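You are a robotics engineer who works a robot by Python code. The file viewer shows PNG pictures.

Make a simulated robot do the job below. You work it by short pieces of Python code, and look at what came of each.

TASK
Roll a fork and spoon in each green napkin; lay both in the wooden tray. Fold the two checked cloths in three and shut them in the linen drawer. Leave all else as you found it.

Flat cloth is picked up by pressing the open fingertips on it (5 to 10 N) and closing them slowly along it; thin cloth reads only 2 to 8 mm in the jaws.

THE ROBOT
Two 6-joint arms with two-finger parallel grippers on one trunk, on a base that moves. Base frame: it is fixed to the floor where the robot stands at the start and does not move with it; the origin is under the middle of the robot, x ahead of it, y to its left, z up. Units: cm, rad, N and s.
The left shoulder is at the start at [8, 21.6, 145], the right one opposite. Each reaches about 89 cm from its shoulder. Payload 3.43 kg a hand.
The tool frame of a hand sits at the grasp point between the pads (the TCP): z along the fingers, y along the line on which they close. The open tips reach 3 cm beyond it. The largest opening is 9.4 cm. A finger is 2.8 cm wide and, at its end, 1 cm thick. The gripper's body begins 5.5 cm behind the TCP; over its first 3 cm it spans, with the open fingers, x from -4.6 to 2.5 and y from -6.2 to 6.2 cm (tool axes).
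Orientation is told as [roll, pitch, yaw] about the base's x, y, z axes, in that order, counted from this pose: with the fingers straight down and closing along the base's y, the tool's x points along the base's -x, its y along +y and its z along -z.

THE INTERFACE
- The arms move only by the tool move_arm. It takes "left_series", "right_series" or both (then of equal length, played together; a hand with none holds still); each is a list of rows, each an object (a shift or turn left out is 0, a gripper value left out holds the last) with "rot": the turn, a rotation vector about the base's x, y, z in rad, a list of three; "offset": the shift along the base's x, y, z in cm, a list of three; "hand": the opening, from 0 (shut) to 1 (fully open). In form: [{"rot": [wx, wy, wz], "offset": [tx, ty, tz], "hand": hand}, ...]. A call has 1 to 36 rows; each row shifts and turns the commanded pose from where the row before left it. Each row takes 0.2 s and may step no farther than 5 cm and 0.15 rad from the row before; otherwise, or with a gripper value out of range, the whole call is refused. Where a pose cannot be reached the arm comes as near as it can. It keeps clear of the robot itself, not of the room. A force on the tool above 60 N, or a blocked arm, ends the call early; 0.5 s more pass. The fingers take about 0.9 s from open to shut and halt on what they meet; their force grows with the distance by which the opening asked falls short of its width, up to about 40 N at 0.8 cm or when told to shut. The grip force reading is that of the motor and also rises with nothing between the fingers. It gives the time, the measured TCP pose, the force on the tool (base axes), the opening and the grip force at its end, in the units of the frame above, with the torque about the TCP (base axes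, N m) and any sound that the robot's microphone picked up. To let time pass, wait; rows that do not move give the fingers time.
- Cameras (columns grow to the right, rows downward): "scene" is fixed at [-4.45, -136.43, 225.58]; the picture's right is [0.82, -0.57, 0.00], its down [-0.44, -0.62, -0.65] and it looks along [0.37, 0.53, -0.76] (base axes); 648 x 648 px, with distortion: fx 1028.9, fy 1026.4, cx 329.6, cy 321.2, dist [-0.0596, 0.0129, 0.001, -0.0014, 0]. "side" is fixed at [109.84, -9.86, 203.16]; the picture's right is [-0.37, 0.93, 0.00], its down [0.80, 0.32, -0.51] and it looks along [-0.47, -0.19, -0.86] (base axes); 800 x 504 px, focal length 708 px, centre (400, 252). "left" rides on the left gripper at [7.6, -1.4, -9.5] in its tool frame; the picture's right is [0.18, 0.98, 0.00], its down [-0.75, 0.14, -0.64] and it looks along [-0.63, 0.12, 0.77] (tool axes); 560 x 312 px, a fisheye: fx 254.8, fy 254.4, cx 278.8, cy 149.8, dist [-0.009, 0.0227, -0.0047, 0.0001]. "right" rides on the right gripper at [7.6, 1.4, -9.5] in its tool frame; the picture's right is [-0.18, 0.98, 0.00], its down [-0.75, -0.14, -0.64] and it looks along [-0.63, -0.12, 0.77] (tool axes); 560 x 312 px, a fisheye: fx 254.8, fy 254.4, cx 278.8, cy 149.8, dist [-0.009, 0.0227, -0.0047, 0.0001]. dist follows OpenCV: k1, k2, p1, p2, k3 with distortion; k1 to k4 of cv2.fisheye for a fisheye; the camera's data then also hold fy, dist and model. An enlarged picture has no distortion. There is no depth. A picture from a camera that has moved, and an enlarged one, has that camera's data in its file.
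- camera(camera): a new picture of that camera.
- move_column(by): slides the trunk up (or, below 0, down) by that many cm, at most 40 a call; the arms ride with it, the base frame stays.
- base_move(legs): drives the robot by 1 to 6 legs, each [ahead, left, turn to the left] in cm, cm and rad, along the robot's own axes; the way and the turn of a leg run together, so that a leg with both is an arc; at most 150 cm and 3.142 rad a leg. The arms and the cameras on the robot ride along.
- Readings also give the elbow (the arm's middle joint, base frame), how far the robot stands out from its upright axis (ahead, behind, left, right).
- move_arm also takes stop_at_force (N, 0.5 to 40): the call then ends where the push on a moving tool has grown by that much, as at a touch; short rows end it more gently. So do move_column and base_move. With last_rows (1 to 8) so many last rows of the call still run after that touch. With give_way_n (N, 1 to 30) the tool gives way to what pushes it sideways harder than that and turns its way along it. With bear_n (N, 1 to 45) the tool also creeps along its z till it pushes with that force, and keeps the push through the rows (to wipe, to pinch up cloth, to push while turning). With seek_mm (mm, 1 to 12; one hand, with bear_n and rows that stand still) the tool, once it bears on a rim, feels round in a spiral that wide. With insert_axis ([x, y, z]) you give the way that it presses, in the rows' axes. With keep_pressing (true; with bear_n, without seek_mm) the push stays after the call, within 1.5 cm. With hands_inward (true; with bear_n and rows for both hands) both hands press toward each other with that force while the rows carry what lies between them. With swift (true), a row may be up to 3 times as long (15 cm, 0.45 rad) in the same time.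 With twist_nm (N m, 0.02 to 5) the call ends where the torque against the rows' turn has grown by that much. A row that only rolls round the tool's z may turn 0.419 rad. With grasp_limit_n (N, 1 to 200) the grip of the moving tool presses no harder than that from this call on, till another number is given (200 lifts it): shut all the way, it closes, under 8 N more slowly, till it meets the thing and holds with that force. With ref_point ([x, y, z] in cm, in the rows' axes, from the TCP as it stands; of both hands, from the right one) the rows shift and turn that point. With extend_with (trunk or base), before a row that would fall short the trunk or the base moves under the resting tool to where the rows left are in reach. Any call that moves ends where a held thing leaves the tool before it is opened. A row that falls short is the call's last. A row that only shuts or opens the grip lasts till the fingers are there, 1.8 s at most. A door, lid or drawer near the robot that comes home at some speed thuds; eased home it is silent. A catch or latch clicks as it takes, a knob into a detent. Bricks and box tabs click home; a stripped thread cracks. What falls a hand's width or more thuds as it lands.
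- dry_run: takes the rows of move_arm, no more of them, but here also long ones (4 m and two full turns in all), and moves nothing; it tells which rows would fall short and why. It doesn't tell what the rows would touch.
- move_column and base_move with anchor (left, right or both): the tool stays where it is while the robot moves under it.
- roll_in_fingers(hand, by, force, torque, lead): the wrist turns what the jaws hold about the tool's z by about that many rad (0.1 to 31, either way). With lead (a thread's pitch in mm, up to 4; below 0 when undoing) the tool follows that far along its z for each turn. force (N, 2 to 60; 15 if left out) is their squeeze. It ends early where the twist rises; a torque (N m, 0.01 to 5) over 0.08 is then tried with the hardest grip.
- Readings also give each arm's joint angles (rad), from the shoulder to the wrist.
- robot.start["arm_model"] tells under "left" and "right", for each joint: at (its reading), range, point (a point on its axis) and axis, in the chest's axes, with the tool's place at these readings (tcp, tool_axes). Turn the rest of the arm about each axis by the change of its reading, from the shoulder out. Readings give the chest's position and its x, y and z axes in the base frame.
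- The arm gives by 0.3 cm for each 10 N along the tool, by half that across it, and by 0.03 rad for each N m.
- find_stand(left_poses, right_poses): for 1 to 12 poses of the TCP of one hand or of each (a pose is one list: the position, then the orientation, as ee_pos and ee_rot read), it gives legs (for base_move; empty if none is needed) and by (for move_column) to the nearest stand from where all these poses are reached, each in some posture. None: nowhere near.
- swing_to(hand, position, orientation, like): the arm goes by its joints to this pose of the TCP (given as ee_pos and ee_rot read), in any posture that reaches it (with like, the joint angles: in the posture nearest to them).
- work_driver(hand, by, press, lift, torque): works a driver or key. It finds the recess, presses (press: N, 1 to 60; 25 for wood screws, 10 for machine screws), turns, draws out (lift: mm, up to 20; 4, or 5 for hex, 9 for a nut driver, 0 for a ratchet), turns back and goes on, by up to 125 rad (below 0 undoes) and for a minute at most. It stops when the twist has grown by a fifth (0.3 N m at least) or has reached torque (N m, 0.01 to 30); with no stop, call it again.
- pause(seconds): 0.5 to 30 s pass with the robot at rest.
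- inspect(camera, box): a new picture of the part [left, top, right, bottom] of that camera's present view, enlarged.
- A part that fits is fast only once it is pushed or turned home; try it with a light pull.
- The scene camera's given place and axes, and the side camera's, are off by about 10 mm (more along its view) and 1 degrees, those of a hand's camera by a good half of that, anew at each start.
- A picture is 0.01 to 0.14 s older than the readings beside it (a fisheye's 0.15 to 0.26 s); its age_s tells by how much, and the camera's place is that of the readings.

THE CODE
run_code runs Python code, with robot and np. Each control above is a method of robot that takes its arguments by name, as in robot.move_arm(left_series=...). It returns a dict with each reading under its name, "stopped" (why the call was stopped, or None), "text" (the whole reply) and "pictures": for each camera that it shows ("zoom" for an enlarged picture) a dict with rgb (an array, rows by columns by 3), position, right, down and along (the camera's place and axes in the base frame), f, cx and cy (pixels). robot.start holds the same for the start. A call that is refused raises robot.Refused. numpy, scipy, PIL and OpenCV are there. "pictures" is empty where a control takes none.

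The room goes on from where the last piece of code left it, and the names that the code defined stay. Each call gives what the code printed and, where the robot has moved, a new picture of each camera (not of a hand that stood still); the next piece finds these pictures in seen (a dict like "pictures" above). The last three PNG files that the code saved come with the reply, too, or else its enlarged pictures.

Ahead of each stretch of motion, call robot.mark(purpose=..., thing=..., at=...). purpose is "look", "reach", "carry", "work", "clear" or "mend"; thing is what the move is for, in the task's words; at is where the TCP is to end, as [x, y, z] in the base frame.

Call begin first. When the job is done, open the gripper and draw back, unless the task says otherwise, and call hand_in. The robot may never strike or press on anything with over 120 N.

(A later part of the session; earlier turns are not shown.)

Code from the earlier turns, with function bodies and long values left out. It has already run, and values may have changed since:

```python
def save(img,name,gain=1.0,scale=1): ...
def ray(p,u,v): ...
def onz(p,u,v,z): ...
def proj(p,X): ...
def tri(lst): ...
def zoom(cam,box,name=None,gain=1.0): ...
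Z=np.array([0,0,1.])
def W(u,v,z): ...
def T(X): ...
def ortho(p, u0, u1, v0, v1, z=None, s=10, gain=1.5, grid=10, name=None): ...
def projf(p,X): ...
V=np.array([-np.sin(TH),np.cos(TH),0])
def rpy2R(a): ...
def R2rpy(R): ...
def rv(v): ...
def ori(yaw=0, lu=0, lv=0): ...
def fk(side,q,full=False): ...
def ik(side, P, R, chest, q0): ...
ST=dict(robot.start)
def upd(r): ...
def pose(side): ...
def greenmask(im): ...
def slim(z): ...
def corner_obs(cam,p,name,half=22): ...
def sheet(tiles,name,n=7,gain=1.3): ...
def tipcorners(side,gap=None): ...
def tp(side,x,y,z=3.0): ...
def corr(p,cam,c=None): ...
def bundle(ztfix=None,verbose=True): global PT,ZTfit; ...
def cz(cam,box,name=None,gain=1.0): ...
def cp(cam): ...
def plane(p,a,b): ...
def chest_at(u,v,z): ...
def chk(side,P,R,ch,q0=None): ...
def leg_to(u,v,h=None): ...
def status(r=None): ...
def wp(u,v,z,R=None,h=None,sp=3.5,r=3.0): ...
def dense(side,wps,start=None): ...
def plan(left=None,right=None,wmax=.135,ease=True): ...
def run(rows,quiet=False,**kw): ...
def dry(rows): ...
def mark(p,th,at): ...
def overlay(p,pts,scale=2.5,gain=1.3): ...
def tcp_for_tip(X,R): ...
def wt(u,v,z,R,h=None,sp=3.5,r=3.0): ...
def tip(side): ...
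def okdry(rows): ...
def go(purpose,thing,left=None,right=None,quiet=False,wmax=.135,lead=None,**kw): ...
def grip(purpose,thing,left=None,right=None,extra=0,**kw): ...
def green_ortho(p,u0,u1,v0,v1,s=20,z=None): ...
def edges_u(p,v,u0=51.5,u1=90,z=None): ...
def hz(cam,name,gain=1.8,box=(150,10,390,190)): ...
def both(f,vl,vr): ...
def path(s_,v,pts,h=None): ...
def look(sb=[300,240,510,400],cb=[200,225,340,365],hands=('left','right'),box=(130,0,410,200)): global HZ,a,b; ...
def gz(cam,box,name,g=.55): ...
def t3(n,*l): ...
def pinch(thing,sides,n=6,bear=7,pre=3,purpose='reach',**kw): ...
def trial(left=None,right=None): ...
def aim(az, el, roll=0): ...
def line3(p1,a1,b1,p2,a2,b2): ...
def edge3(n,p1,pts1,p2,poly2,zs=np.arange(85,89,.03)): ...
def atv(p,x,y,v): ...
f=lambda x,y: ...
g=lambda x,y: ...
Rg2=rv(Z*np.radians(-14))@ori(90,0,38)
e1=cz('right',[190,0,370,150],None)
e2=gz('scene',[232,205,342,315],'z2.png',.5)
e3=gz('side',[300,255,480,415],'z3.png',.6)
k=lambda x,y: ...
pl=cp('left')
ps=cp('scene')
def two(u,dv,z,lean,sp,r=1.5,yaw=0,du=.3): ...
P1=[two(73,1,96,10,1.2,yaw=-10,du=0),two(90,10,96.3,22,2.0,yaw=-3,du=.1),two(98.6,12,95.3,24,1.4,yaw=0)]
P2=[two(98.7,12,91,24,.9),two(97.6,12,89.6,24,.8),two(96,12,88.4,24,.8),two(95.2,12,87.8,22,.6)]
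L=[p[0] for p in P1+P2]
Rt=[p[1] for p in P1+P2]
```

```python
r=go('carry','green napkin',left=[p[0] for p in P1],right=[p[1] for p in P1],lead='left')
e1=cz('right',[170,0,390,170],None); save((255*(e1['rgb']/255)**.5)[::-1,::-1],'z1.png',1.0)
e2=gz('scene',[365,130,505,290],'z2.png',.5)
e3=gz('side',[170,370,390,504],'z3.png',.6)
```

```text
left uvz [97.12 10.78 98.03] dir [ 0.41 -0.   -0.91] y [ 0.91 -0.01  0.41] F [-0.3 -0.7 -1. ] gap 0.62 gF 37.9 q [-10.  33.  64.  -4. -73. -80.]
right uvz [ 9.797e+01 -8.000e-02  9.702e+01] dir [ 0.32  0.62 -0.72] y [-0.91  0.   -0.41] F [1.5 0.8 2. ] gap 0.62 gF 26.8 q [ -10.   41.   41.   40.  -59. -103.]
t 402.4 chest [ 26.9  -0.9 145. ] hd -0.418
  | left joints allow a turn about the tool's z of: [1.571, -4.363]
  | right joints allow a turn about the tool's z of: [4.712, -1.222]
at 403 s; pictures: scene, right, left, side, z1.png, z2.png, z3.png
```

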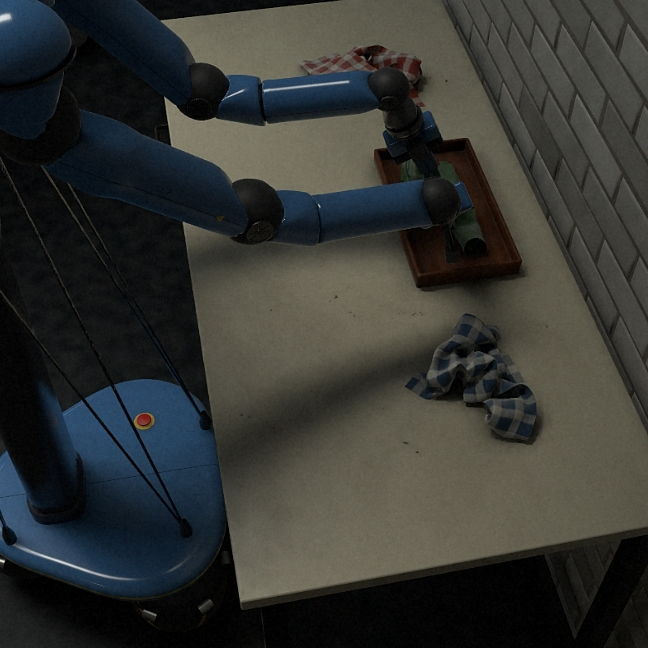

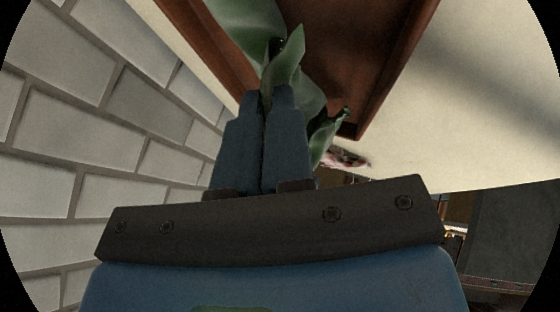

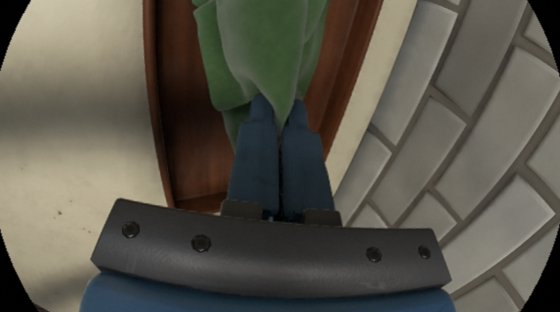

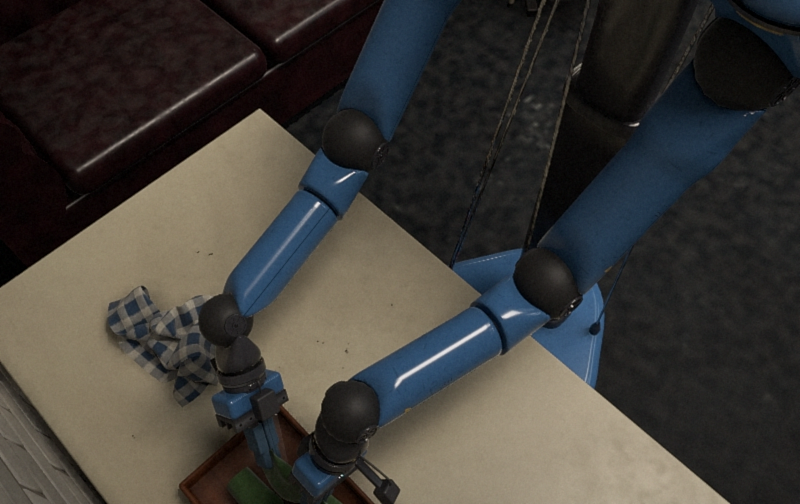

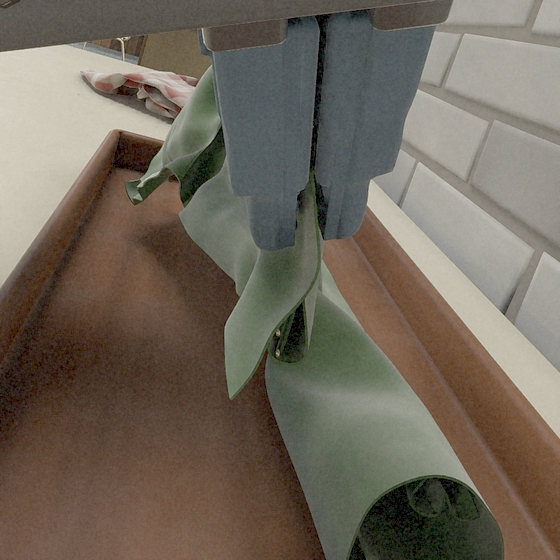

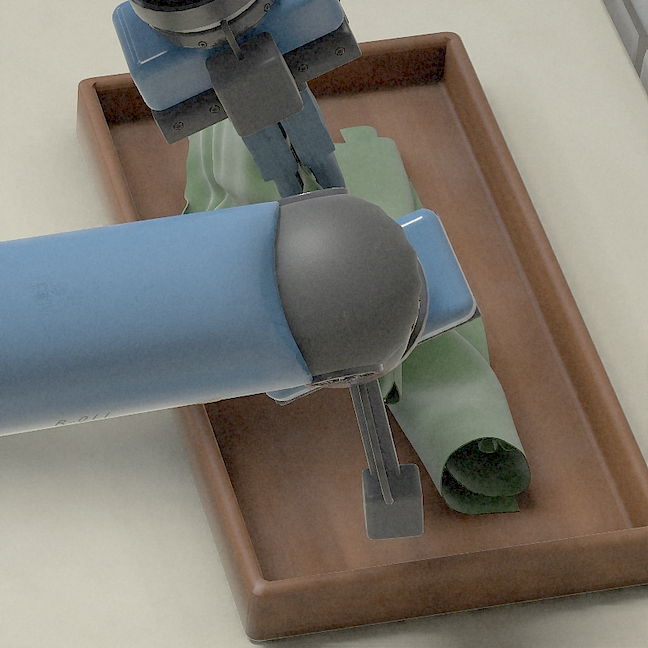

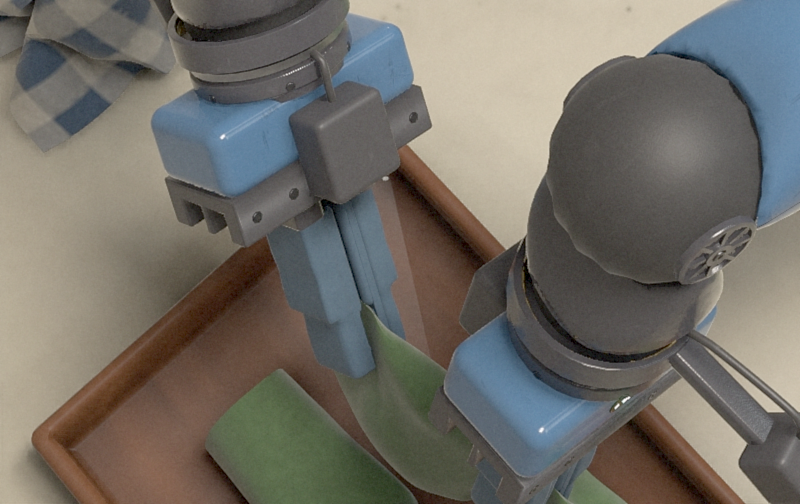

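```python
t3('sling bottom head',(e1,*k(290,361)),(e2,393,403))
t3('tail handle corner',(e1,*k(126,183)),(e2,182,212))
t3('roll1 near mouth',(e1,*k(352,556)),(e2,443,475))
print('bowl',[T(onz(e3,395,465,z)).round(1) for z in(92,93)])
print('tail head',[atv(e1,*k(232,400),v).round(1) for v in(-1.8,-1)])
print('roll1 near side',[T(onz(e3,x,y,87.5)).round(1) for x,y in[(280,370),(350,440),(410,490)]])
```

```text
sling bottom head [99.7  0.3 91. ] [0.0, 0.0]
tail handle corner [93.9 17.3 88.4] [0.12, 0.12]
roll1 near mouth [101.6  -2.3  88.3] [0.09, 0.09]
bowl [array([100.8,   5.3,  92. ]), array([100.8,   5.6,  93. ])]
tail head [array([97.9, -1.8, 91.2]), array([98.2, -1. , 90.6])]
roll1 near side [array([101.7,  -2.5,  87.5]), array([101.4,   2. ,  87.5]), array([100.9,   5.4,  87.5])]
at 403 s; pictures: none, as the robot has not moved
```

```python
P2=[two(98.6,12,92.4,24,.9),two(98.2,12,90.4,24,.8,r=.8),two(96.6,12,89.0,24,.7,r=.8),two(95.4,12,88.0,22,.6)]
r=go('carry','green napkin',left=[p[0] for p in P2],right=[p[1] for p in P2],lead='left')
e1=cz('right',[170,0,390,170],None); save((255*(e1['rgb']/255)**.5)[::-1,::-1],'z1.png',1.0)
e2=gz('scene',[365,130,505,290],'z2.png',.5)
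e3=gz('side',[170,370,390,504],'z3.png',.6)
```

```text
left uvz [93.95 10.63 90.82] dir [ 0.37  0.   -0.93] y [0.93 0.   0.37] F [-0.1 -0.1  0.6] gap 0.62 gF 37.6 q [-11.  29.  58.  -5. -66. -78.]
right uvz [9.480e+01 1.000e-02 8.978e+01] dir [ 0.29  0.61 -0.74] y [-0.93 -0.01 -0.37] F [3.1 1.1 0.3] gap 0.62 gF 25.6 q [ -11.   43.   24.   46.  -49. -114.]
t 406.0 chest [ 26.8  -0.9 144.9] hd -0.418
  | left joints allow a turn about the tool's z of: [1.571, -4.363]
  | right joints allow a turn about the tool's z of: [4.887, -1.047]
at 406 s; pictures: scene, right, left, side, z1.png, z2.png, z3.png
```

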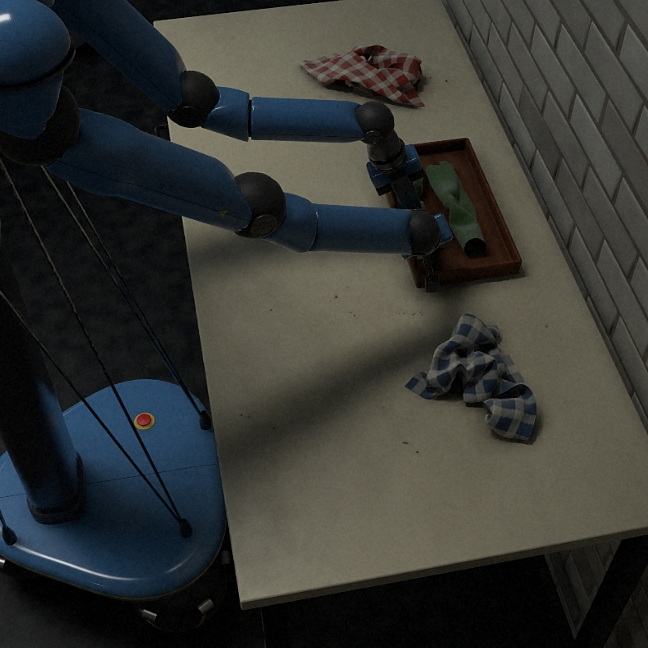

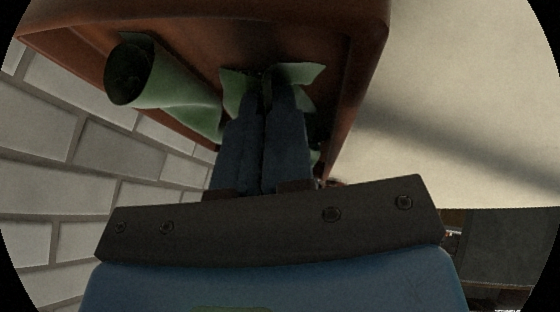

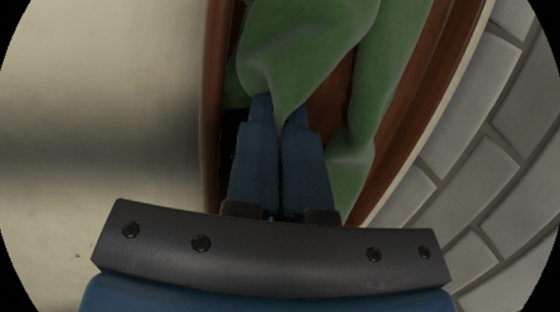

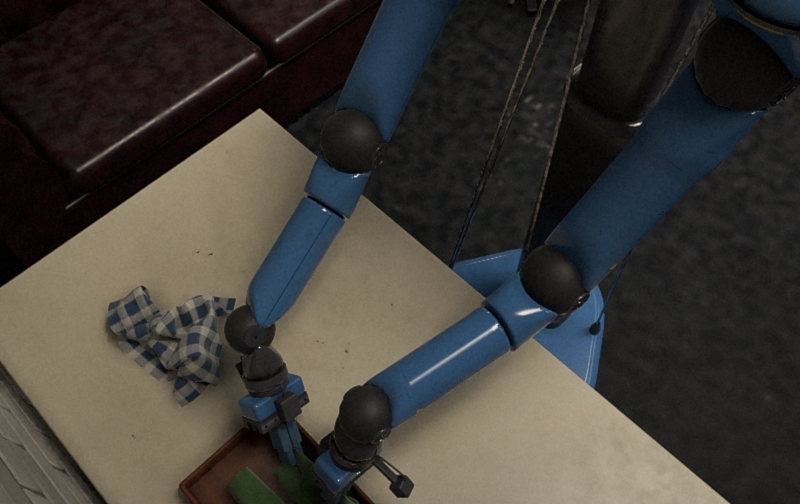

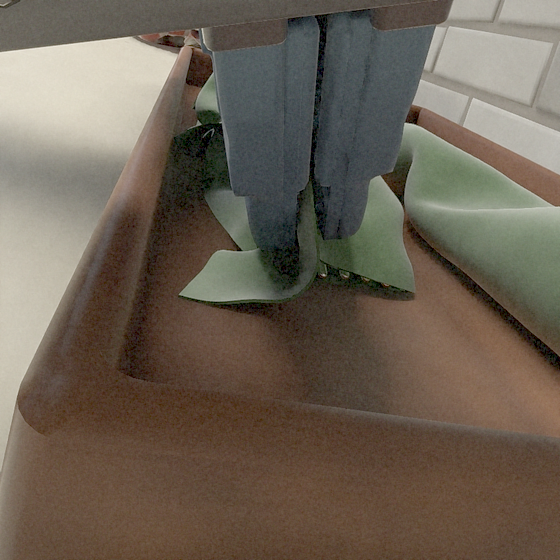

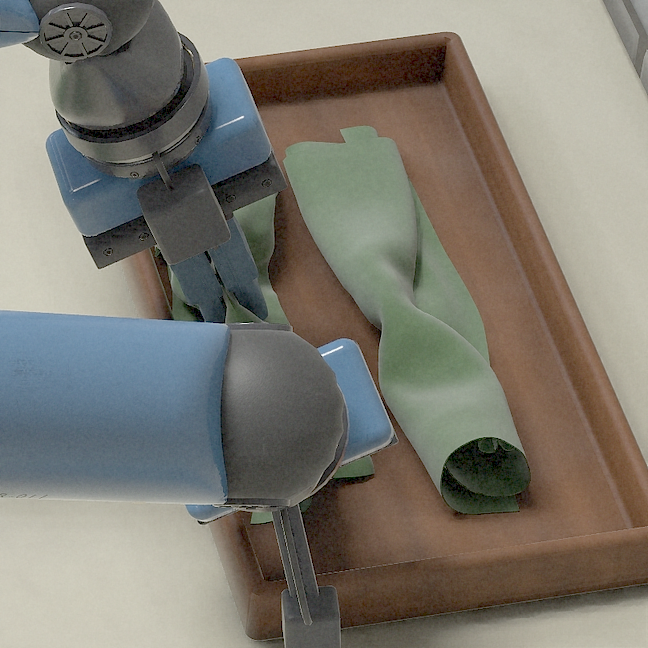

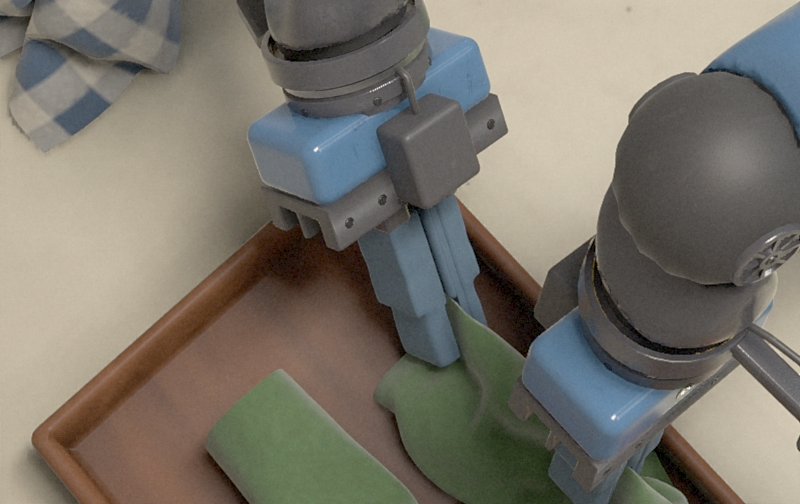

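```python
P3=[two(97.3,12,90.5,22,.9,r=1),two(97.5,12,96.0,22,1.3),two(90,10,96.5,20,2.2,du=.2),two(74,1,95.3,10,2.2,du=.1),two(72,0,91.5,10,1.3,du=0),two(71.3,0,89.4,12,.9,r=.8,du=0),two(69.4,0,87.8,16,.8,r=.8,du=0),two(67.6,0,86.8,20,.7,du=0)]
print(trial([p[0] for p in P3],[p[1] for p in P3]))
r=go('mend','green napkin',left=[p[0] for p in P3],right=[p[1] for p in P3],lead='left')
e1=cz('right',[170,0,390,170],None); save((255*(e1['rgb']/255)**.5)[::-1,::-1],'z1.png',1.0)
e2=gz('scene',[232,205,342,335],'z2.png',.5)
e3=gz('side',[300,255,480,415],'z3.png',.6)
```

```text
(33, 'every row is in reach')
left uvz [66.58 -1.32 89.63] dir [ 0.34 -0.   -0.94] y [0.94 0.   0.34] F [ 0.6 -0.5  0.3] gap 0.62 gF 38.5 q [-41.  -4. 102. -13. -82. -48.]
right uvz [ 66.76 -12.03  88.65] dir [ 0.27  0.62 -0.74] y [-0.94  0.   -0.34] F [5.7 0.2 1.8] gap 0.6 gF 25.3 q [   5.  -14.  101.   41.  -75. -108.]
t 413.0 chest [ 26.8  -0.9 144.9] hd -0.418
  | left joints allow a turn about the tool's z of: [2.094, -3.84]
  | right joints allow a turn about the tool's z of: [4.887, -1.047]
at 415 s; pictures: scene, right, left, side, z1.png, z2.png, z3.png
```

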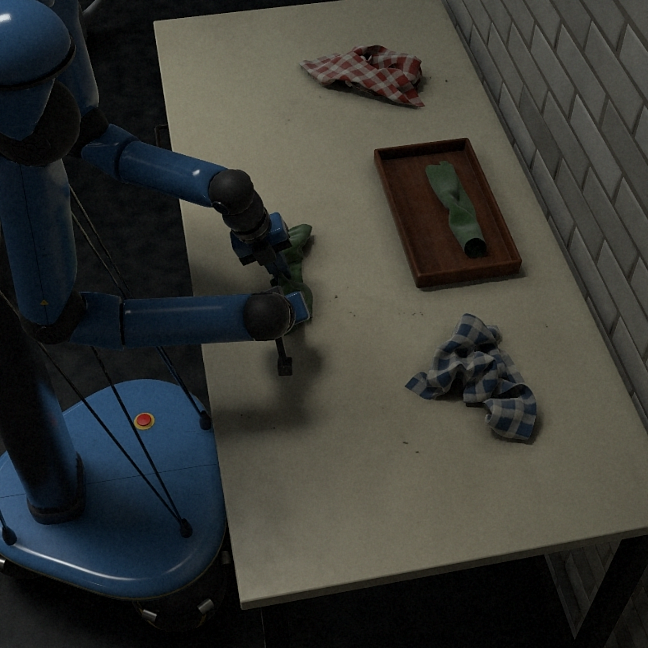

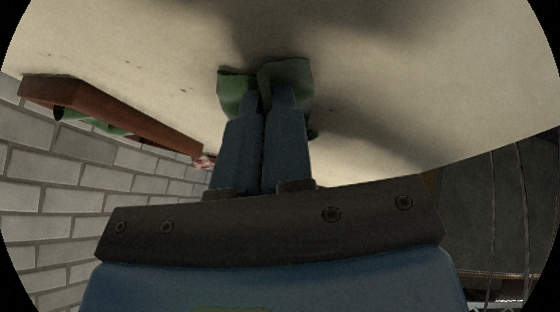

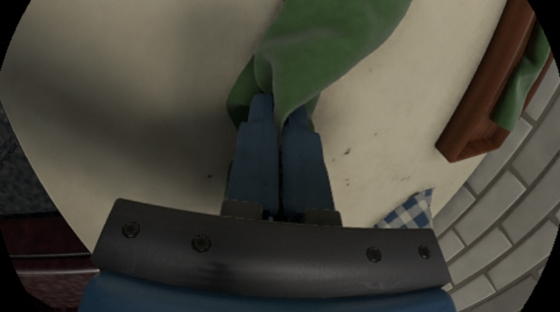

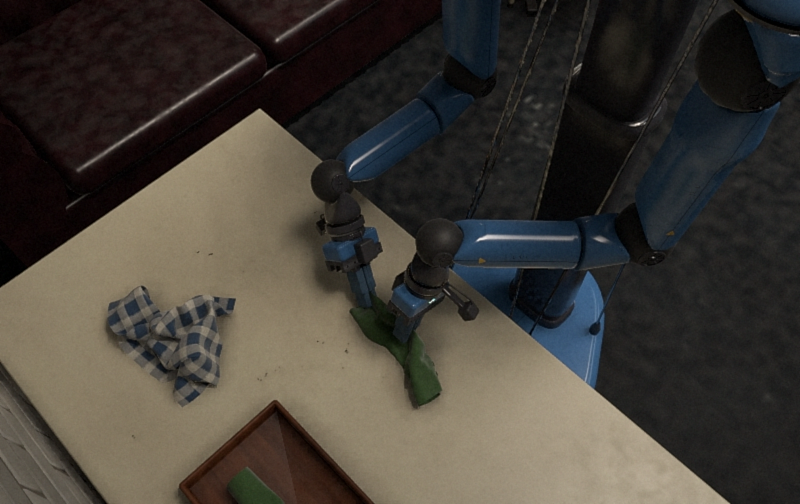

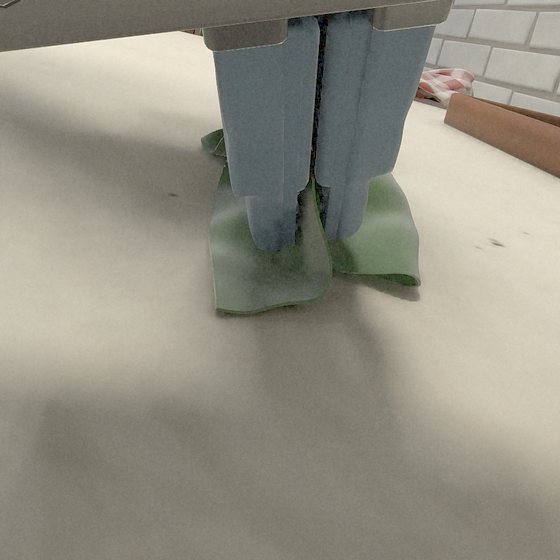

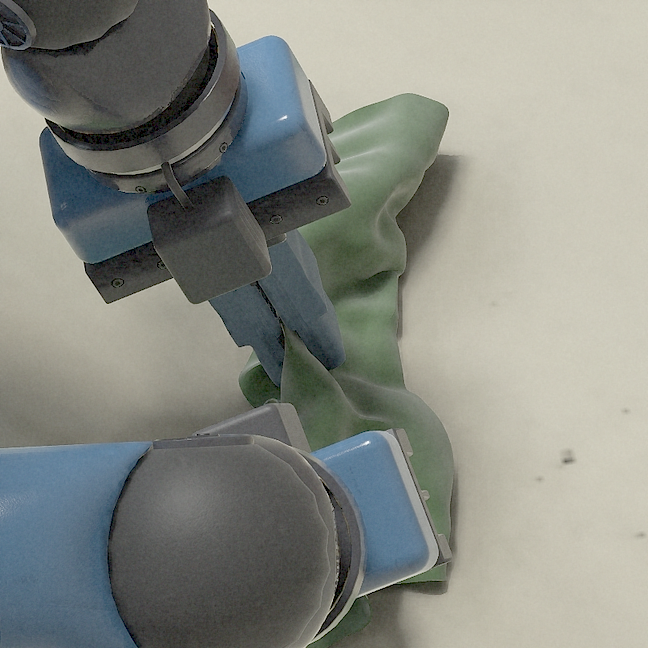

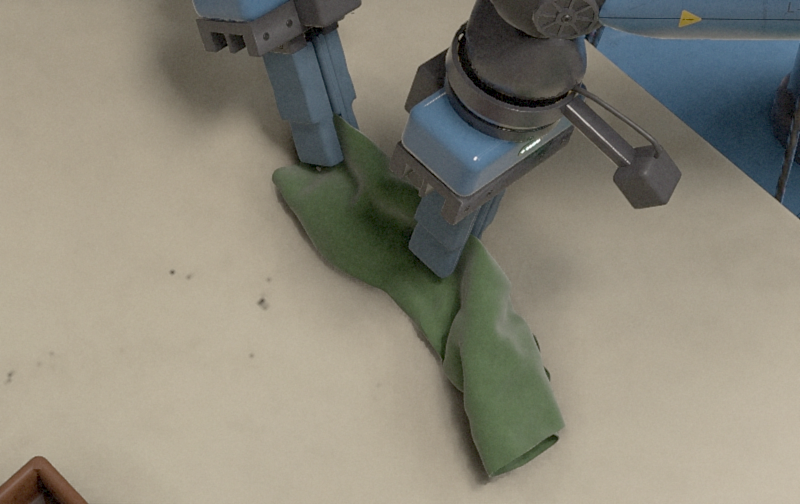

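```python
r=grip('mend','green napkin',left=.25,right=.25,quiet=True)
tl,tr=tip('left'),tip('right'); dl=T(pose('left')[1][:,2]); dr=T(pose('right')[1][:,2])
L=[wt(*(tl-4*dl),pose('left')[1],h=.3,sp=1.5,r=1),wt(63,8,92,ori(-90,8),h=.34,sp=2.5)]
Rt=[wt(*(tr-4.5*dr),pose('right')[1],h=.3,sp=1.5,r=1),wt(66,-17,91,ori(90,5,40),h=.8,sp=2.5)]
r=go('mend','green napkin',left=L,right=Rt,lead='left')
e1=cz('right',[170,20,370,170],None); save((255*(e1['rgb']/255)**.5)[::-1,::-1],'z1.png',1.0)
e2=gz('scene',[242,210,342,335],'z2.png',.5)
e3=gz('side',[310,275,470,415],'z3.png',.6)
```

```text
left uvz [62.54  8.03 95.  ] dir [ 0.14 -0.01 -0.99] y [ 0.99 -0.    0.14] F [ 0.8 -0.2  1.2] gap 3.13 gF 0.1 q [ -27.  -11.  120.   -3. -101.  -64.]
right uvz [ 65.61 -18.96  93.17] dir [ 0.07  0.64 -0.76] y [-1.    0.02 -0.08] F [3.1 0.8 0.9] gap 7.52 gF 0.2 q [  18.   -8.  105.   41. -103. -101.]
t 418.4 chest [ 26.8  -0.9 144.9] hd -0.418
  | left joints allow a turn about the tool's z of: [1.745, -4.014]
  | right joints allow a turn about the tool's z of: [4.712, -1.222]
at 418 s; pictures: scene, right, left, side, z1.png, z2.png, z3.png
```

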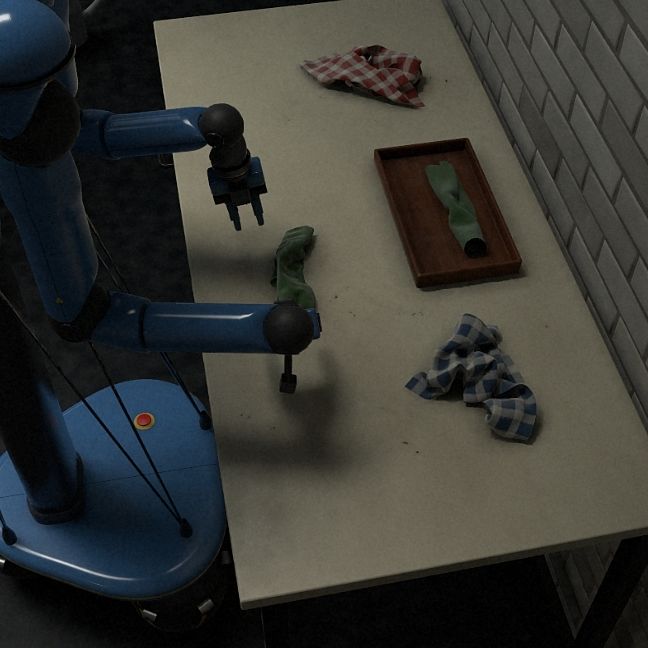

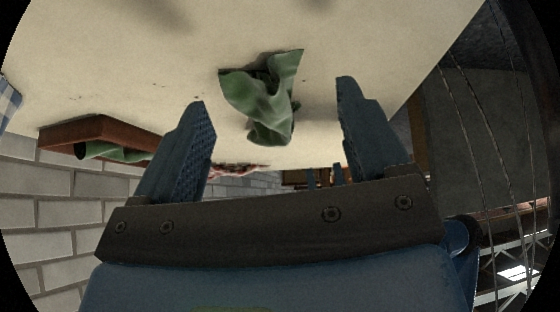

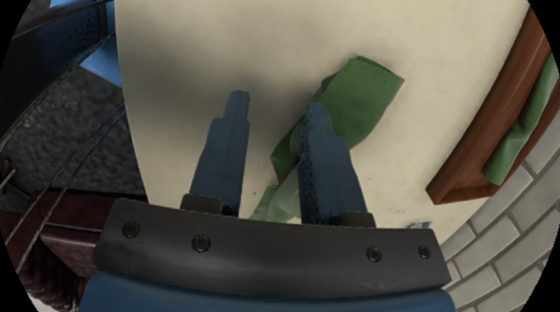

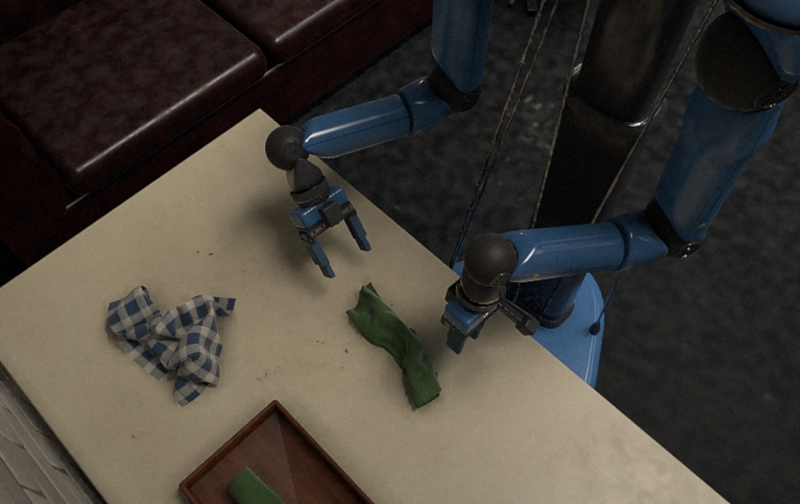

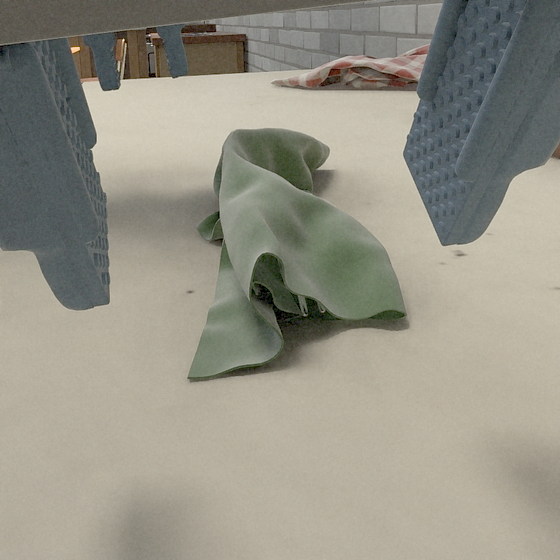

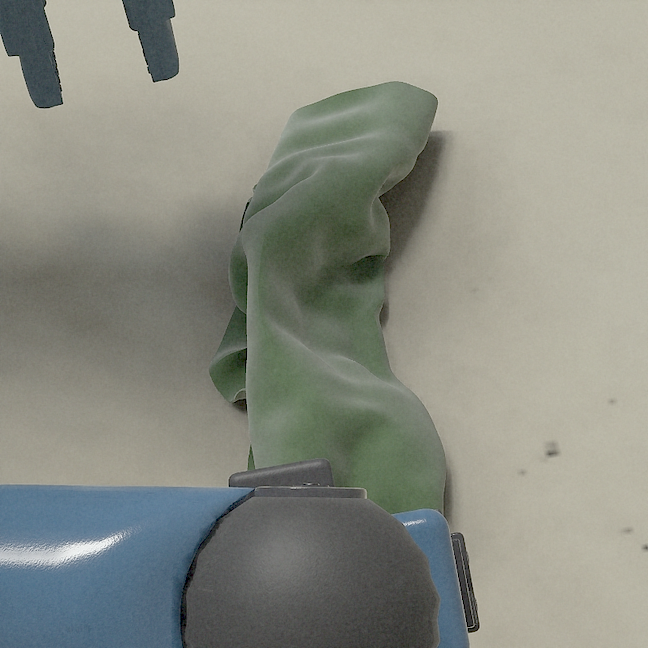

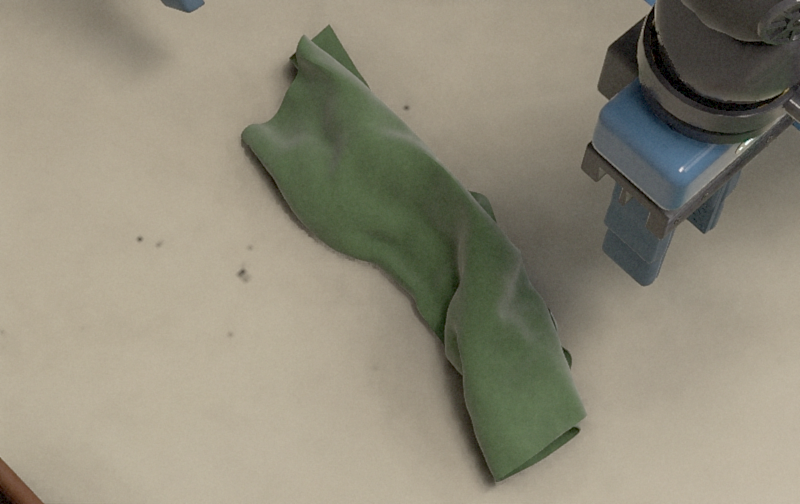

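```python
t3('corner',(e1,*k(190,380)),(e3,330,26))
t3('fin top',(e1,*k(267,255)),(e3,303,37))
t3('tail base',(e1,*k(281,350)),(e3,291,57))
t3('far fold',(e1,*k(405,314)),(e3,242,135))
print('tail edge',[T(onz(e1,*k(x,y),85.3)).round(1) for x,y in[(200,340),(212,300),(219,255)]])
im=ortho(e3,60,80,-18,14,z=85.6,s=24,gain=1.6,grid=2,name='o.png')
e4=gz('left',[240,40,420,225],'z1.png',.55)
```

```text
corner [ 63.8 -13.8  85. ] [0.04, 0.04]
fin top [ 66.4 -12.9  88.3] [0.09, 0.09]
tail base [ 66.7 -13.7  85.5] [0.04, 0.04]
far fold [ 71.4 -12.2  85.4] [0.01, 0.01]
tail edge [array([ 64.3, -12.2,  85.3]), array([65. , -9.4, 85.3]), array([65.8, -5.1, 85.3])]
at 418 s; pictures: o.png, z1.png
```

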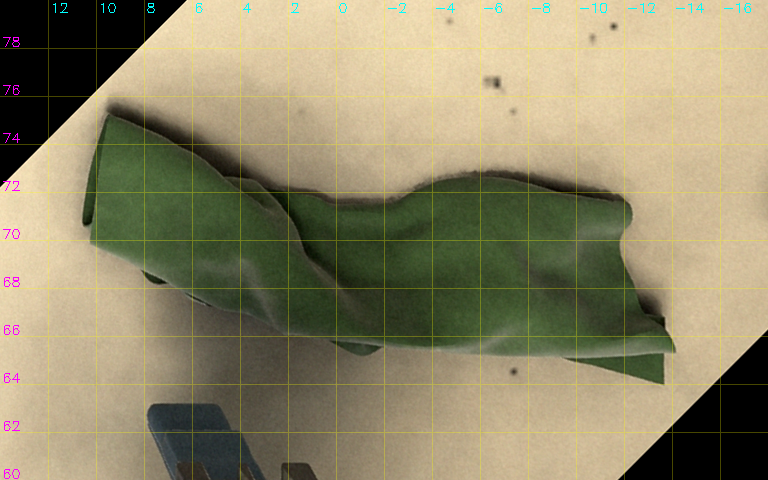

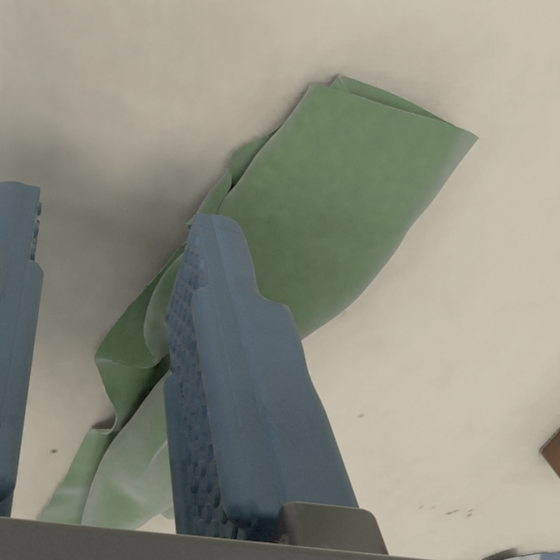

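```python
Rt=[wt(64.3,-13,89.5,ori(25,3,8),h=.4,sp=2.5,r=1.5),wt(64.4,-11.2,87.4,ori(0),h=.32,sp=2,r=.8),wt(64.7,-11.2,85.5,ori(0),h=.32,sp=1.1)]
print(trial(None,Rt))
r=go('mend','green napkin',right=Rt)
look(sb=[320,255,460,380],cb=[245,255,345,345],hands=('right',))
```

```text
(16, 'every row is in reach')
left uvz [62.56  8.01 95.  ] dir [ 0.14 -0.   -0.99] y [ 0.99 -0.    0.14] F [ 1.  -0.   1.2] gap 3.13 gF 0.1 q [ -27.  -11.  120.   -3. -101.  -64.]
right uvz [ 64.73 -11.22  88.51] dir [-0.01 -0.   -1.  ] y [ 0.  1. -0.] F [ 2.5 -0.4  2. ] gap 3.04 gF 0.0 q [-21.  -6. 103.  -0. -98.  21.]
t 421.9 chest [ 26.8  -0.9 144.9] hd -0.418
  | right joints allow a turn about the tool's z of: [2.618, -3.316]
at 423 s; pictures: scene, right, side, z3.png, z1.png, z2.png
```

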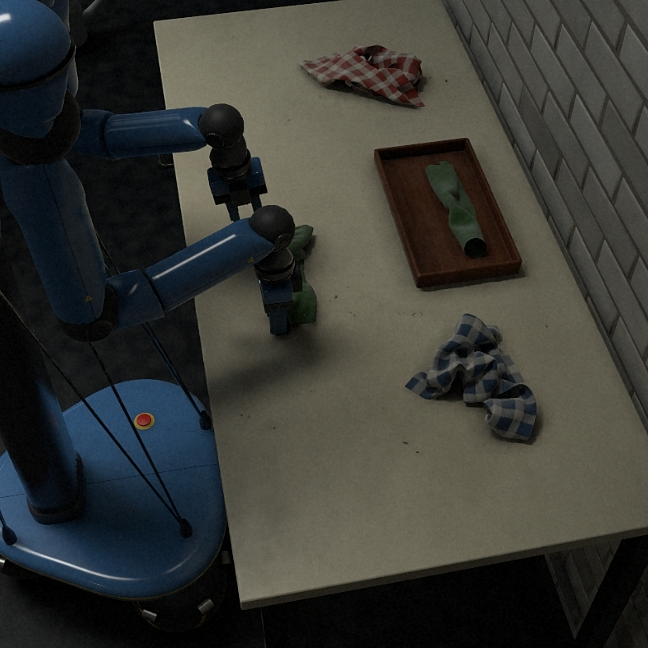

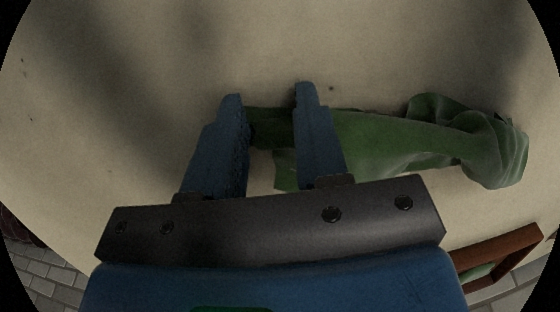

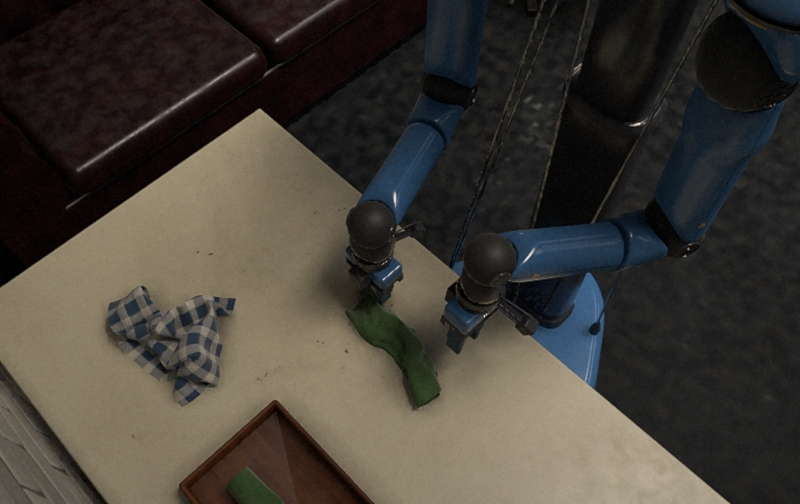

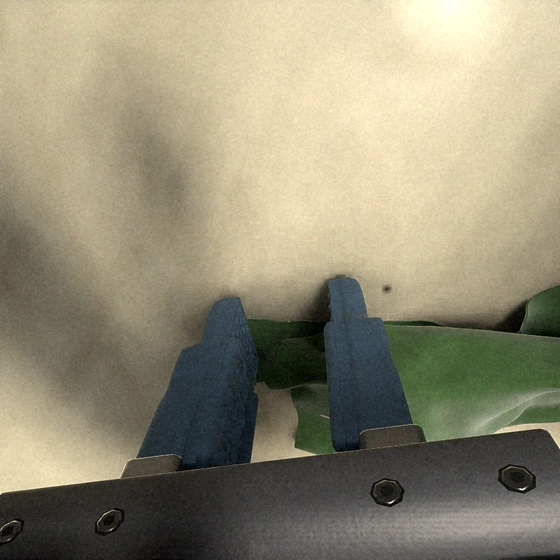

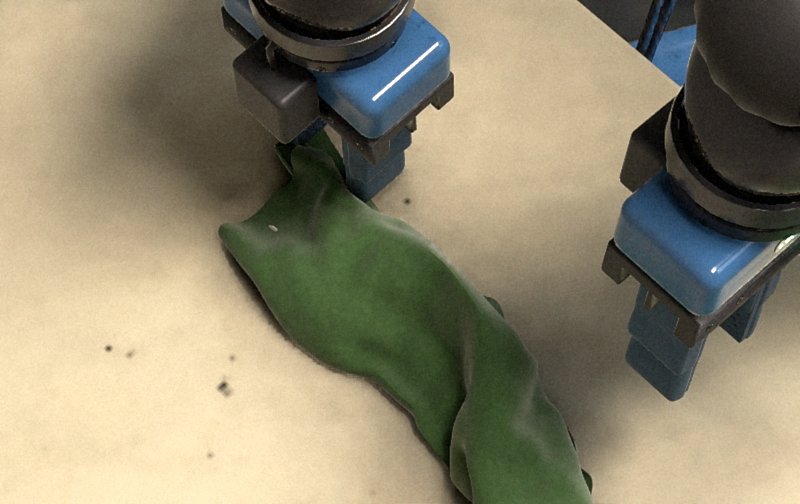

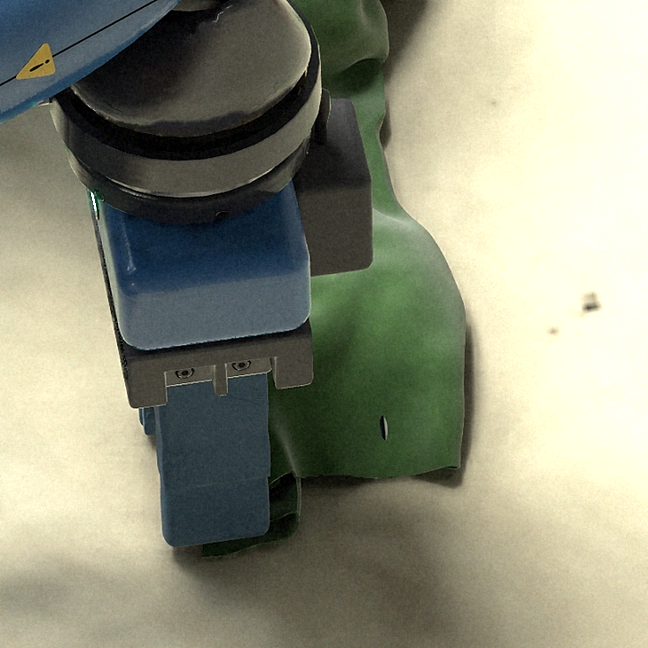

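```python
r=pinch('green napkin',['right'],n=4,bear=7,purpose='mend',grasp_limit_n=12)
g0=ST['right_finger_gap']
if g0>.1:
    r=go('mend','green napkin',right=[wt(66,-11.2,90,ori(0,3),sp=1.2),wt(71,-10.5,93.5,ori(0,8),sp=1.5),wt(76,-9.5,94.5,ori(0,12),sp=1.5)])
look(sb=[290,255,480,420],cb=[245,205,385,345],hands=())
pl=cp('left')
```

```text
left uvz [62.51  8.02 95.01] dir [ 0.14 -0.   -0.99] y [ 0.99 -0.    0.14] F [0.9 0.  1.4] gap 3.13 gF 0.1 q [ -27.  -11.  120.   -3. -101.  -64.]
right uvz [ 64.74 -11.18  88.21] dir [ 0.  0. -1.] y [0. 1. 0.] F [3.4 0.5 5.6] gap 0.23 gF 8.0 q [-21.  -6. 103.   0. -97.  21.]
t 426.6 chest [ 26.7  -0.9 144.9] hd -0.418
  | left_mean force: [0.8, -0.47, 1.28]
  | right_mean force: [2.11, -0.71, 5.52]
  | right joints allow a turn about the tool's z of: [2.618, -3.316]
left uvz [62.56  8.02 94.99] dir [ 0.14 -0.   -0.99] y [ 0.99 -0.    0.14] F [ 0.8 -0.1  1.4] gap 3.13 gF 0.1 q [ -27.  -11.  120.   -3. -101.  -64.]
right uvz [75.39 -9.5  97.23] dir [ 0.2  -0.   -0.98] y [0. 1. 0.] F [ 0.7 -0.1  1. ] gap 0.23 gF 8.7 q [ -20.    6.  105.   -4. -100.   19.]
t 429.6 chest [ 26.8  -0.9 144.9] hd -0.418
  | right joints allow a turn about the tool's z of: [2.618, -3.316]
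at 430 s; pictures: scene, right, side, z1.png, z2.png
```

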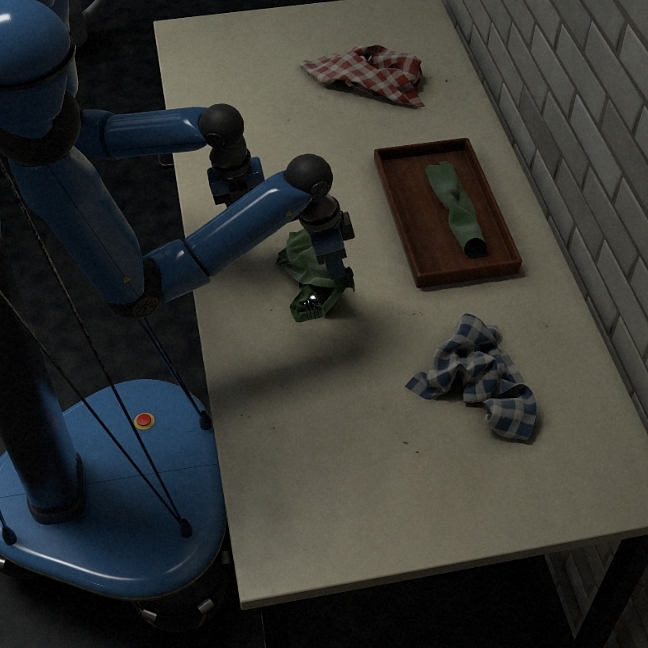

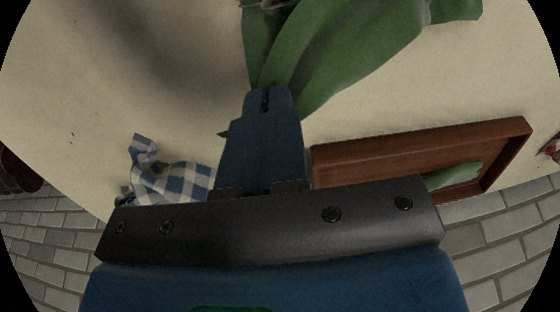

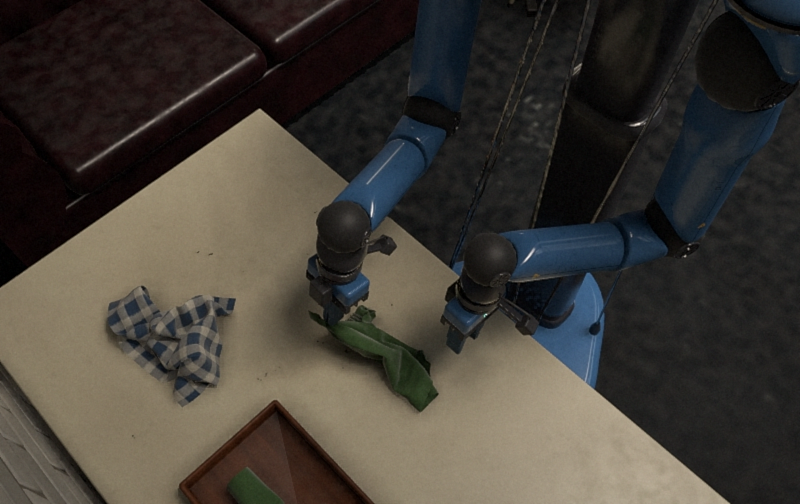

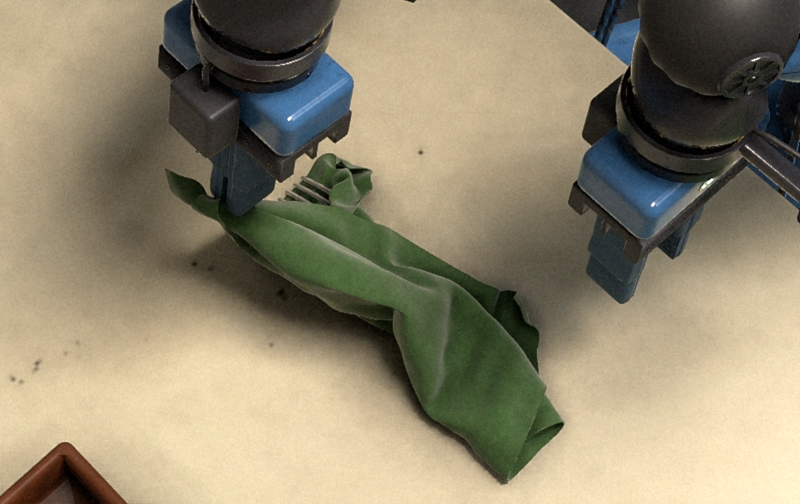

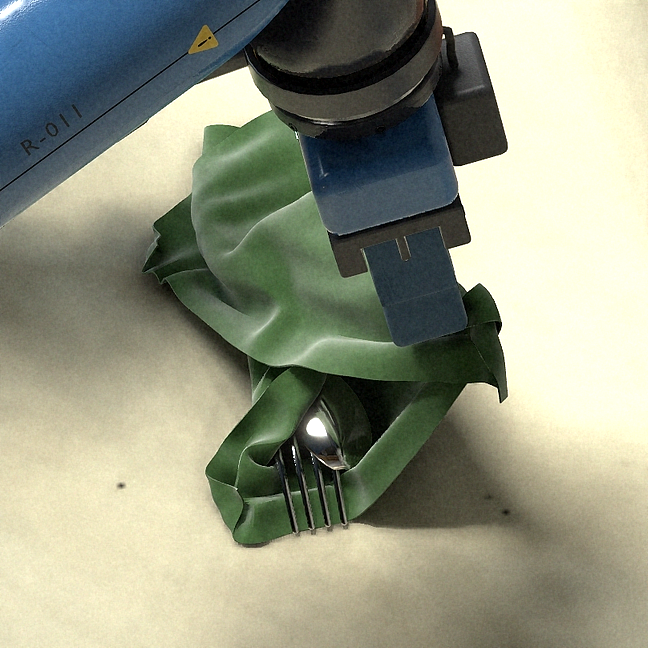

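```python
Rt=[wt(81,-8,96.5,ori(20,18),sp=1.5),wt(85,-6,100,ori(50,32),sp=1.5),wt(86,-6,105,ori(75,45),sp=1.5)]
print(trial(None,Rt))
r=go('mend','green napkin',right=Rt)
look(sb=[270,275,480,440],cb=[255,185,415,345],hands=())
```

```text
(13, 'every row is in reach')
left uvz [62.56  8.02 94.99] dir [ 0.14 -0.   -0.99] y [ 0.99 -0.    0.14] F [ 0.9 -0.   1.4] gap 3.13 gF 0.1 q [ -27.  -11.  120.   -3. -101.  -64.]
right uvz [ 83.87  -5.99 107.03] dir [ 0.71 -0.01 -0.71] y [-0.68  0.26 -0.69] F [ 3.1  0.8 -0.4] gap 0.23 gF 7.4 q [-26.   8. 111. -19. -77. -52.]
t 432.8 chest [ 26.8  -0.9 144.9] hd -0.418
  | right joints allow a turn about the tool's z of: [3.84, -2.094]
at 433 s; pictures: scene, right, side, z1.png, z2.png
```

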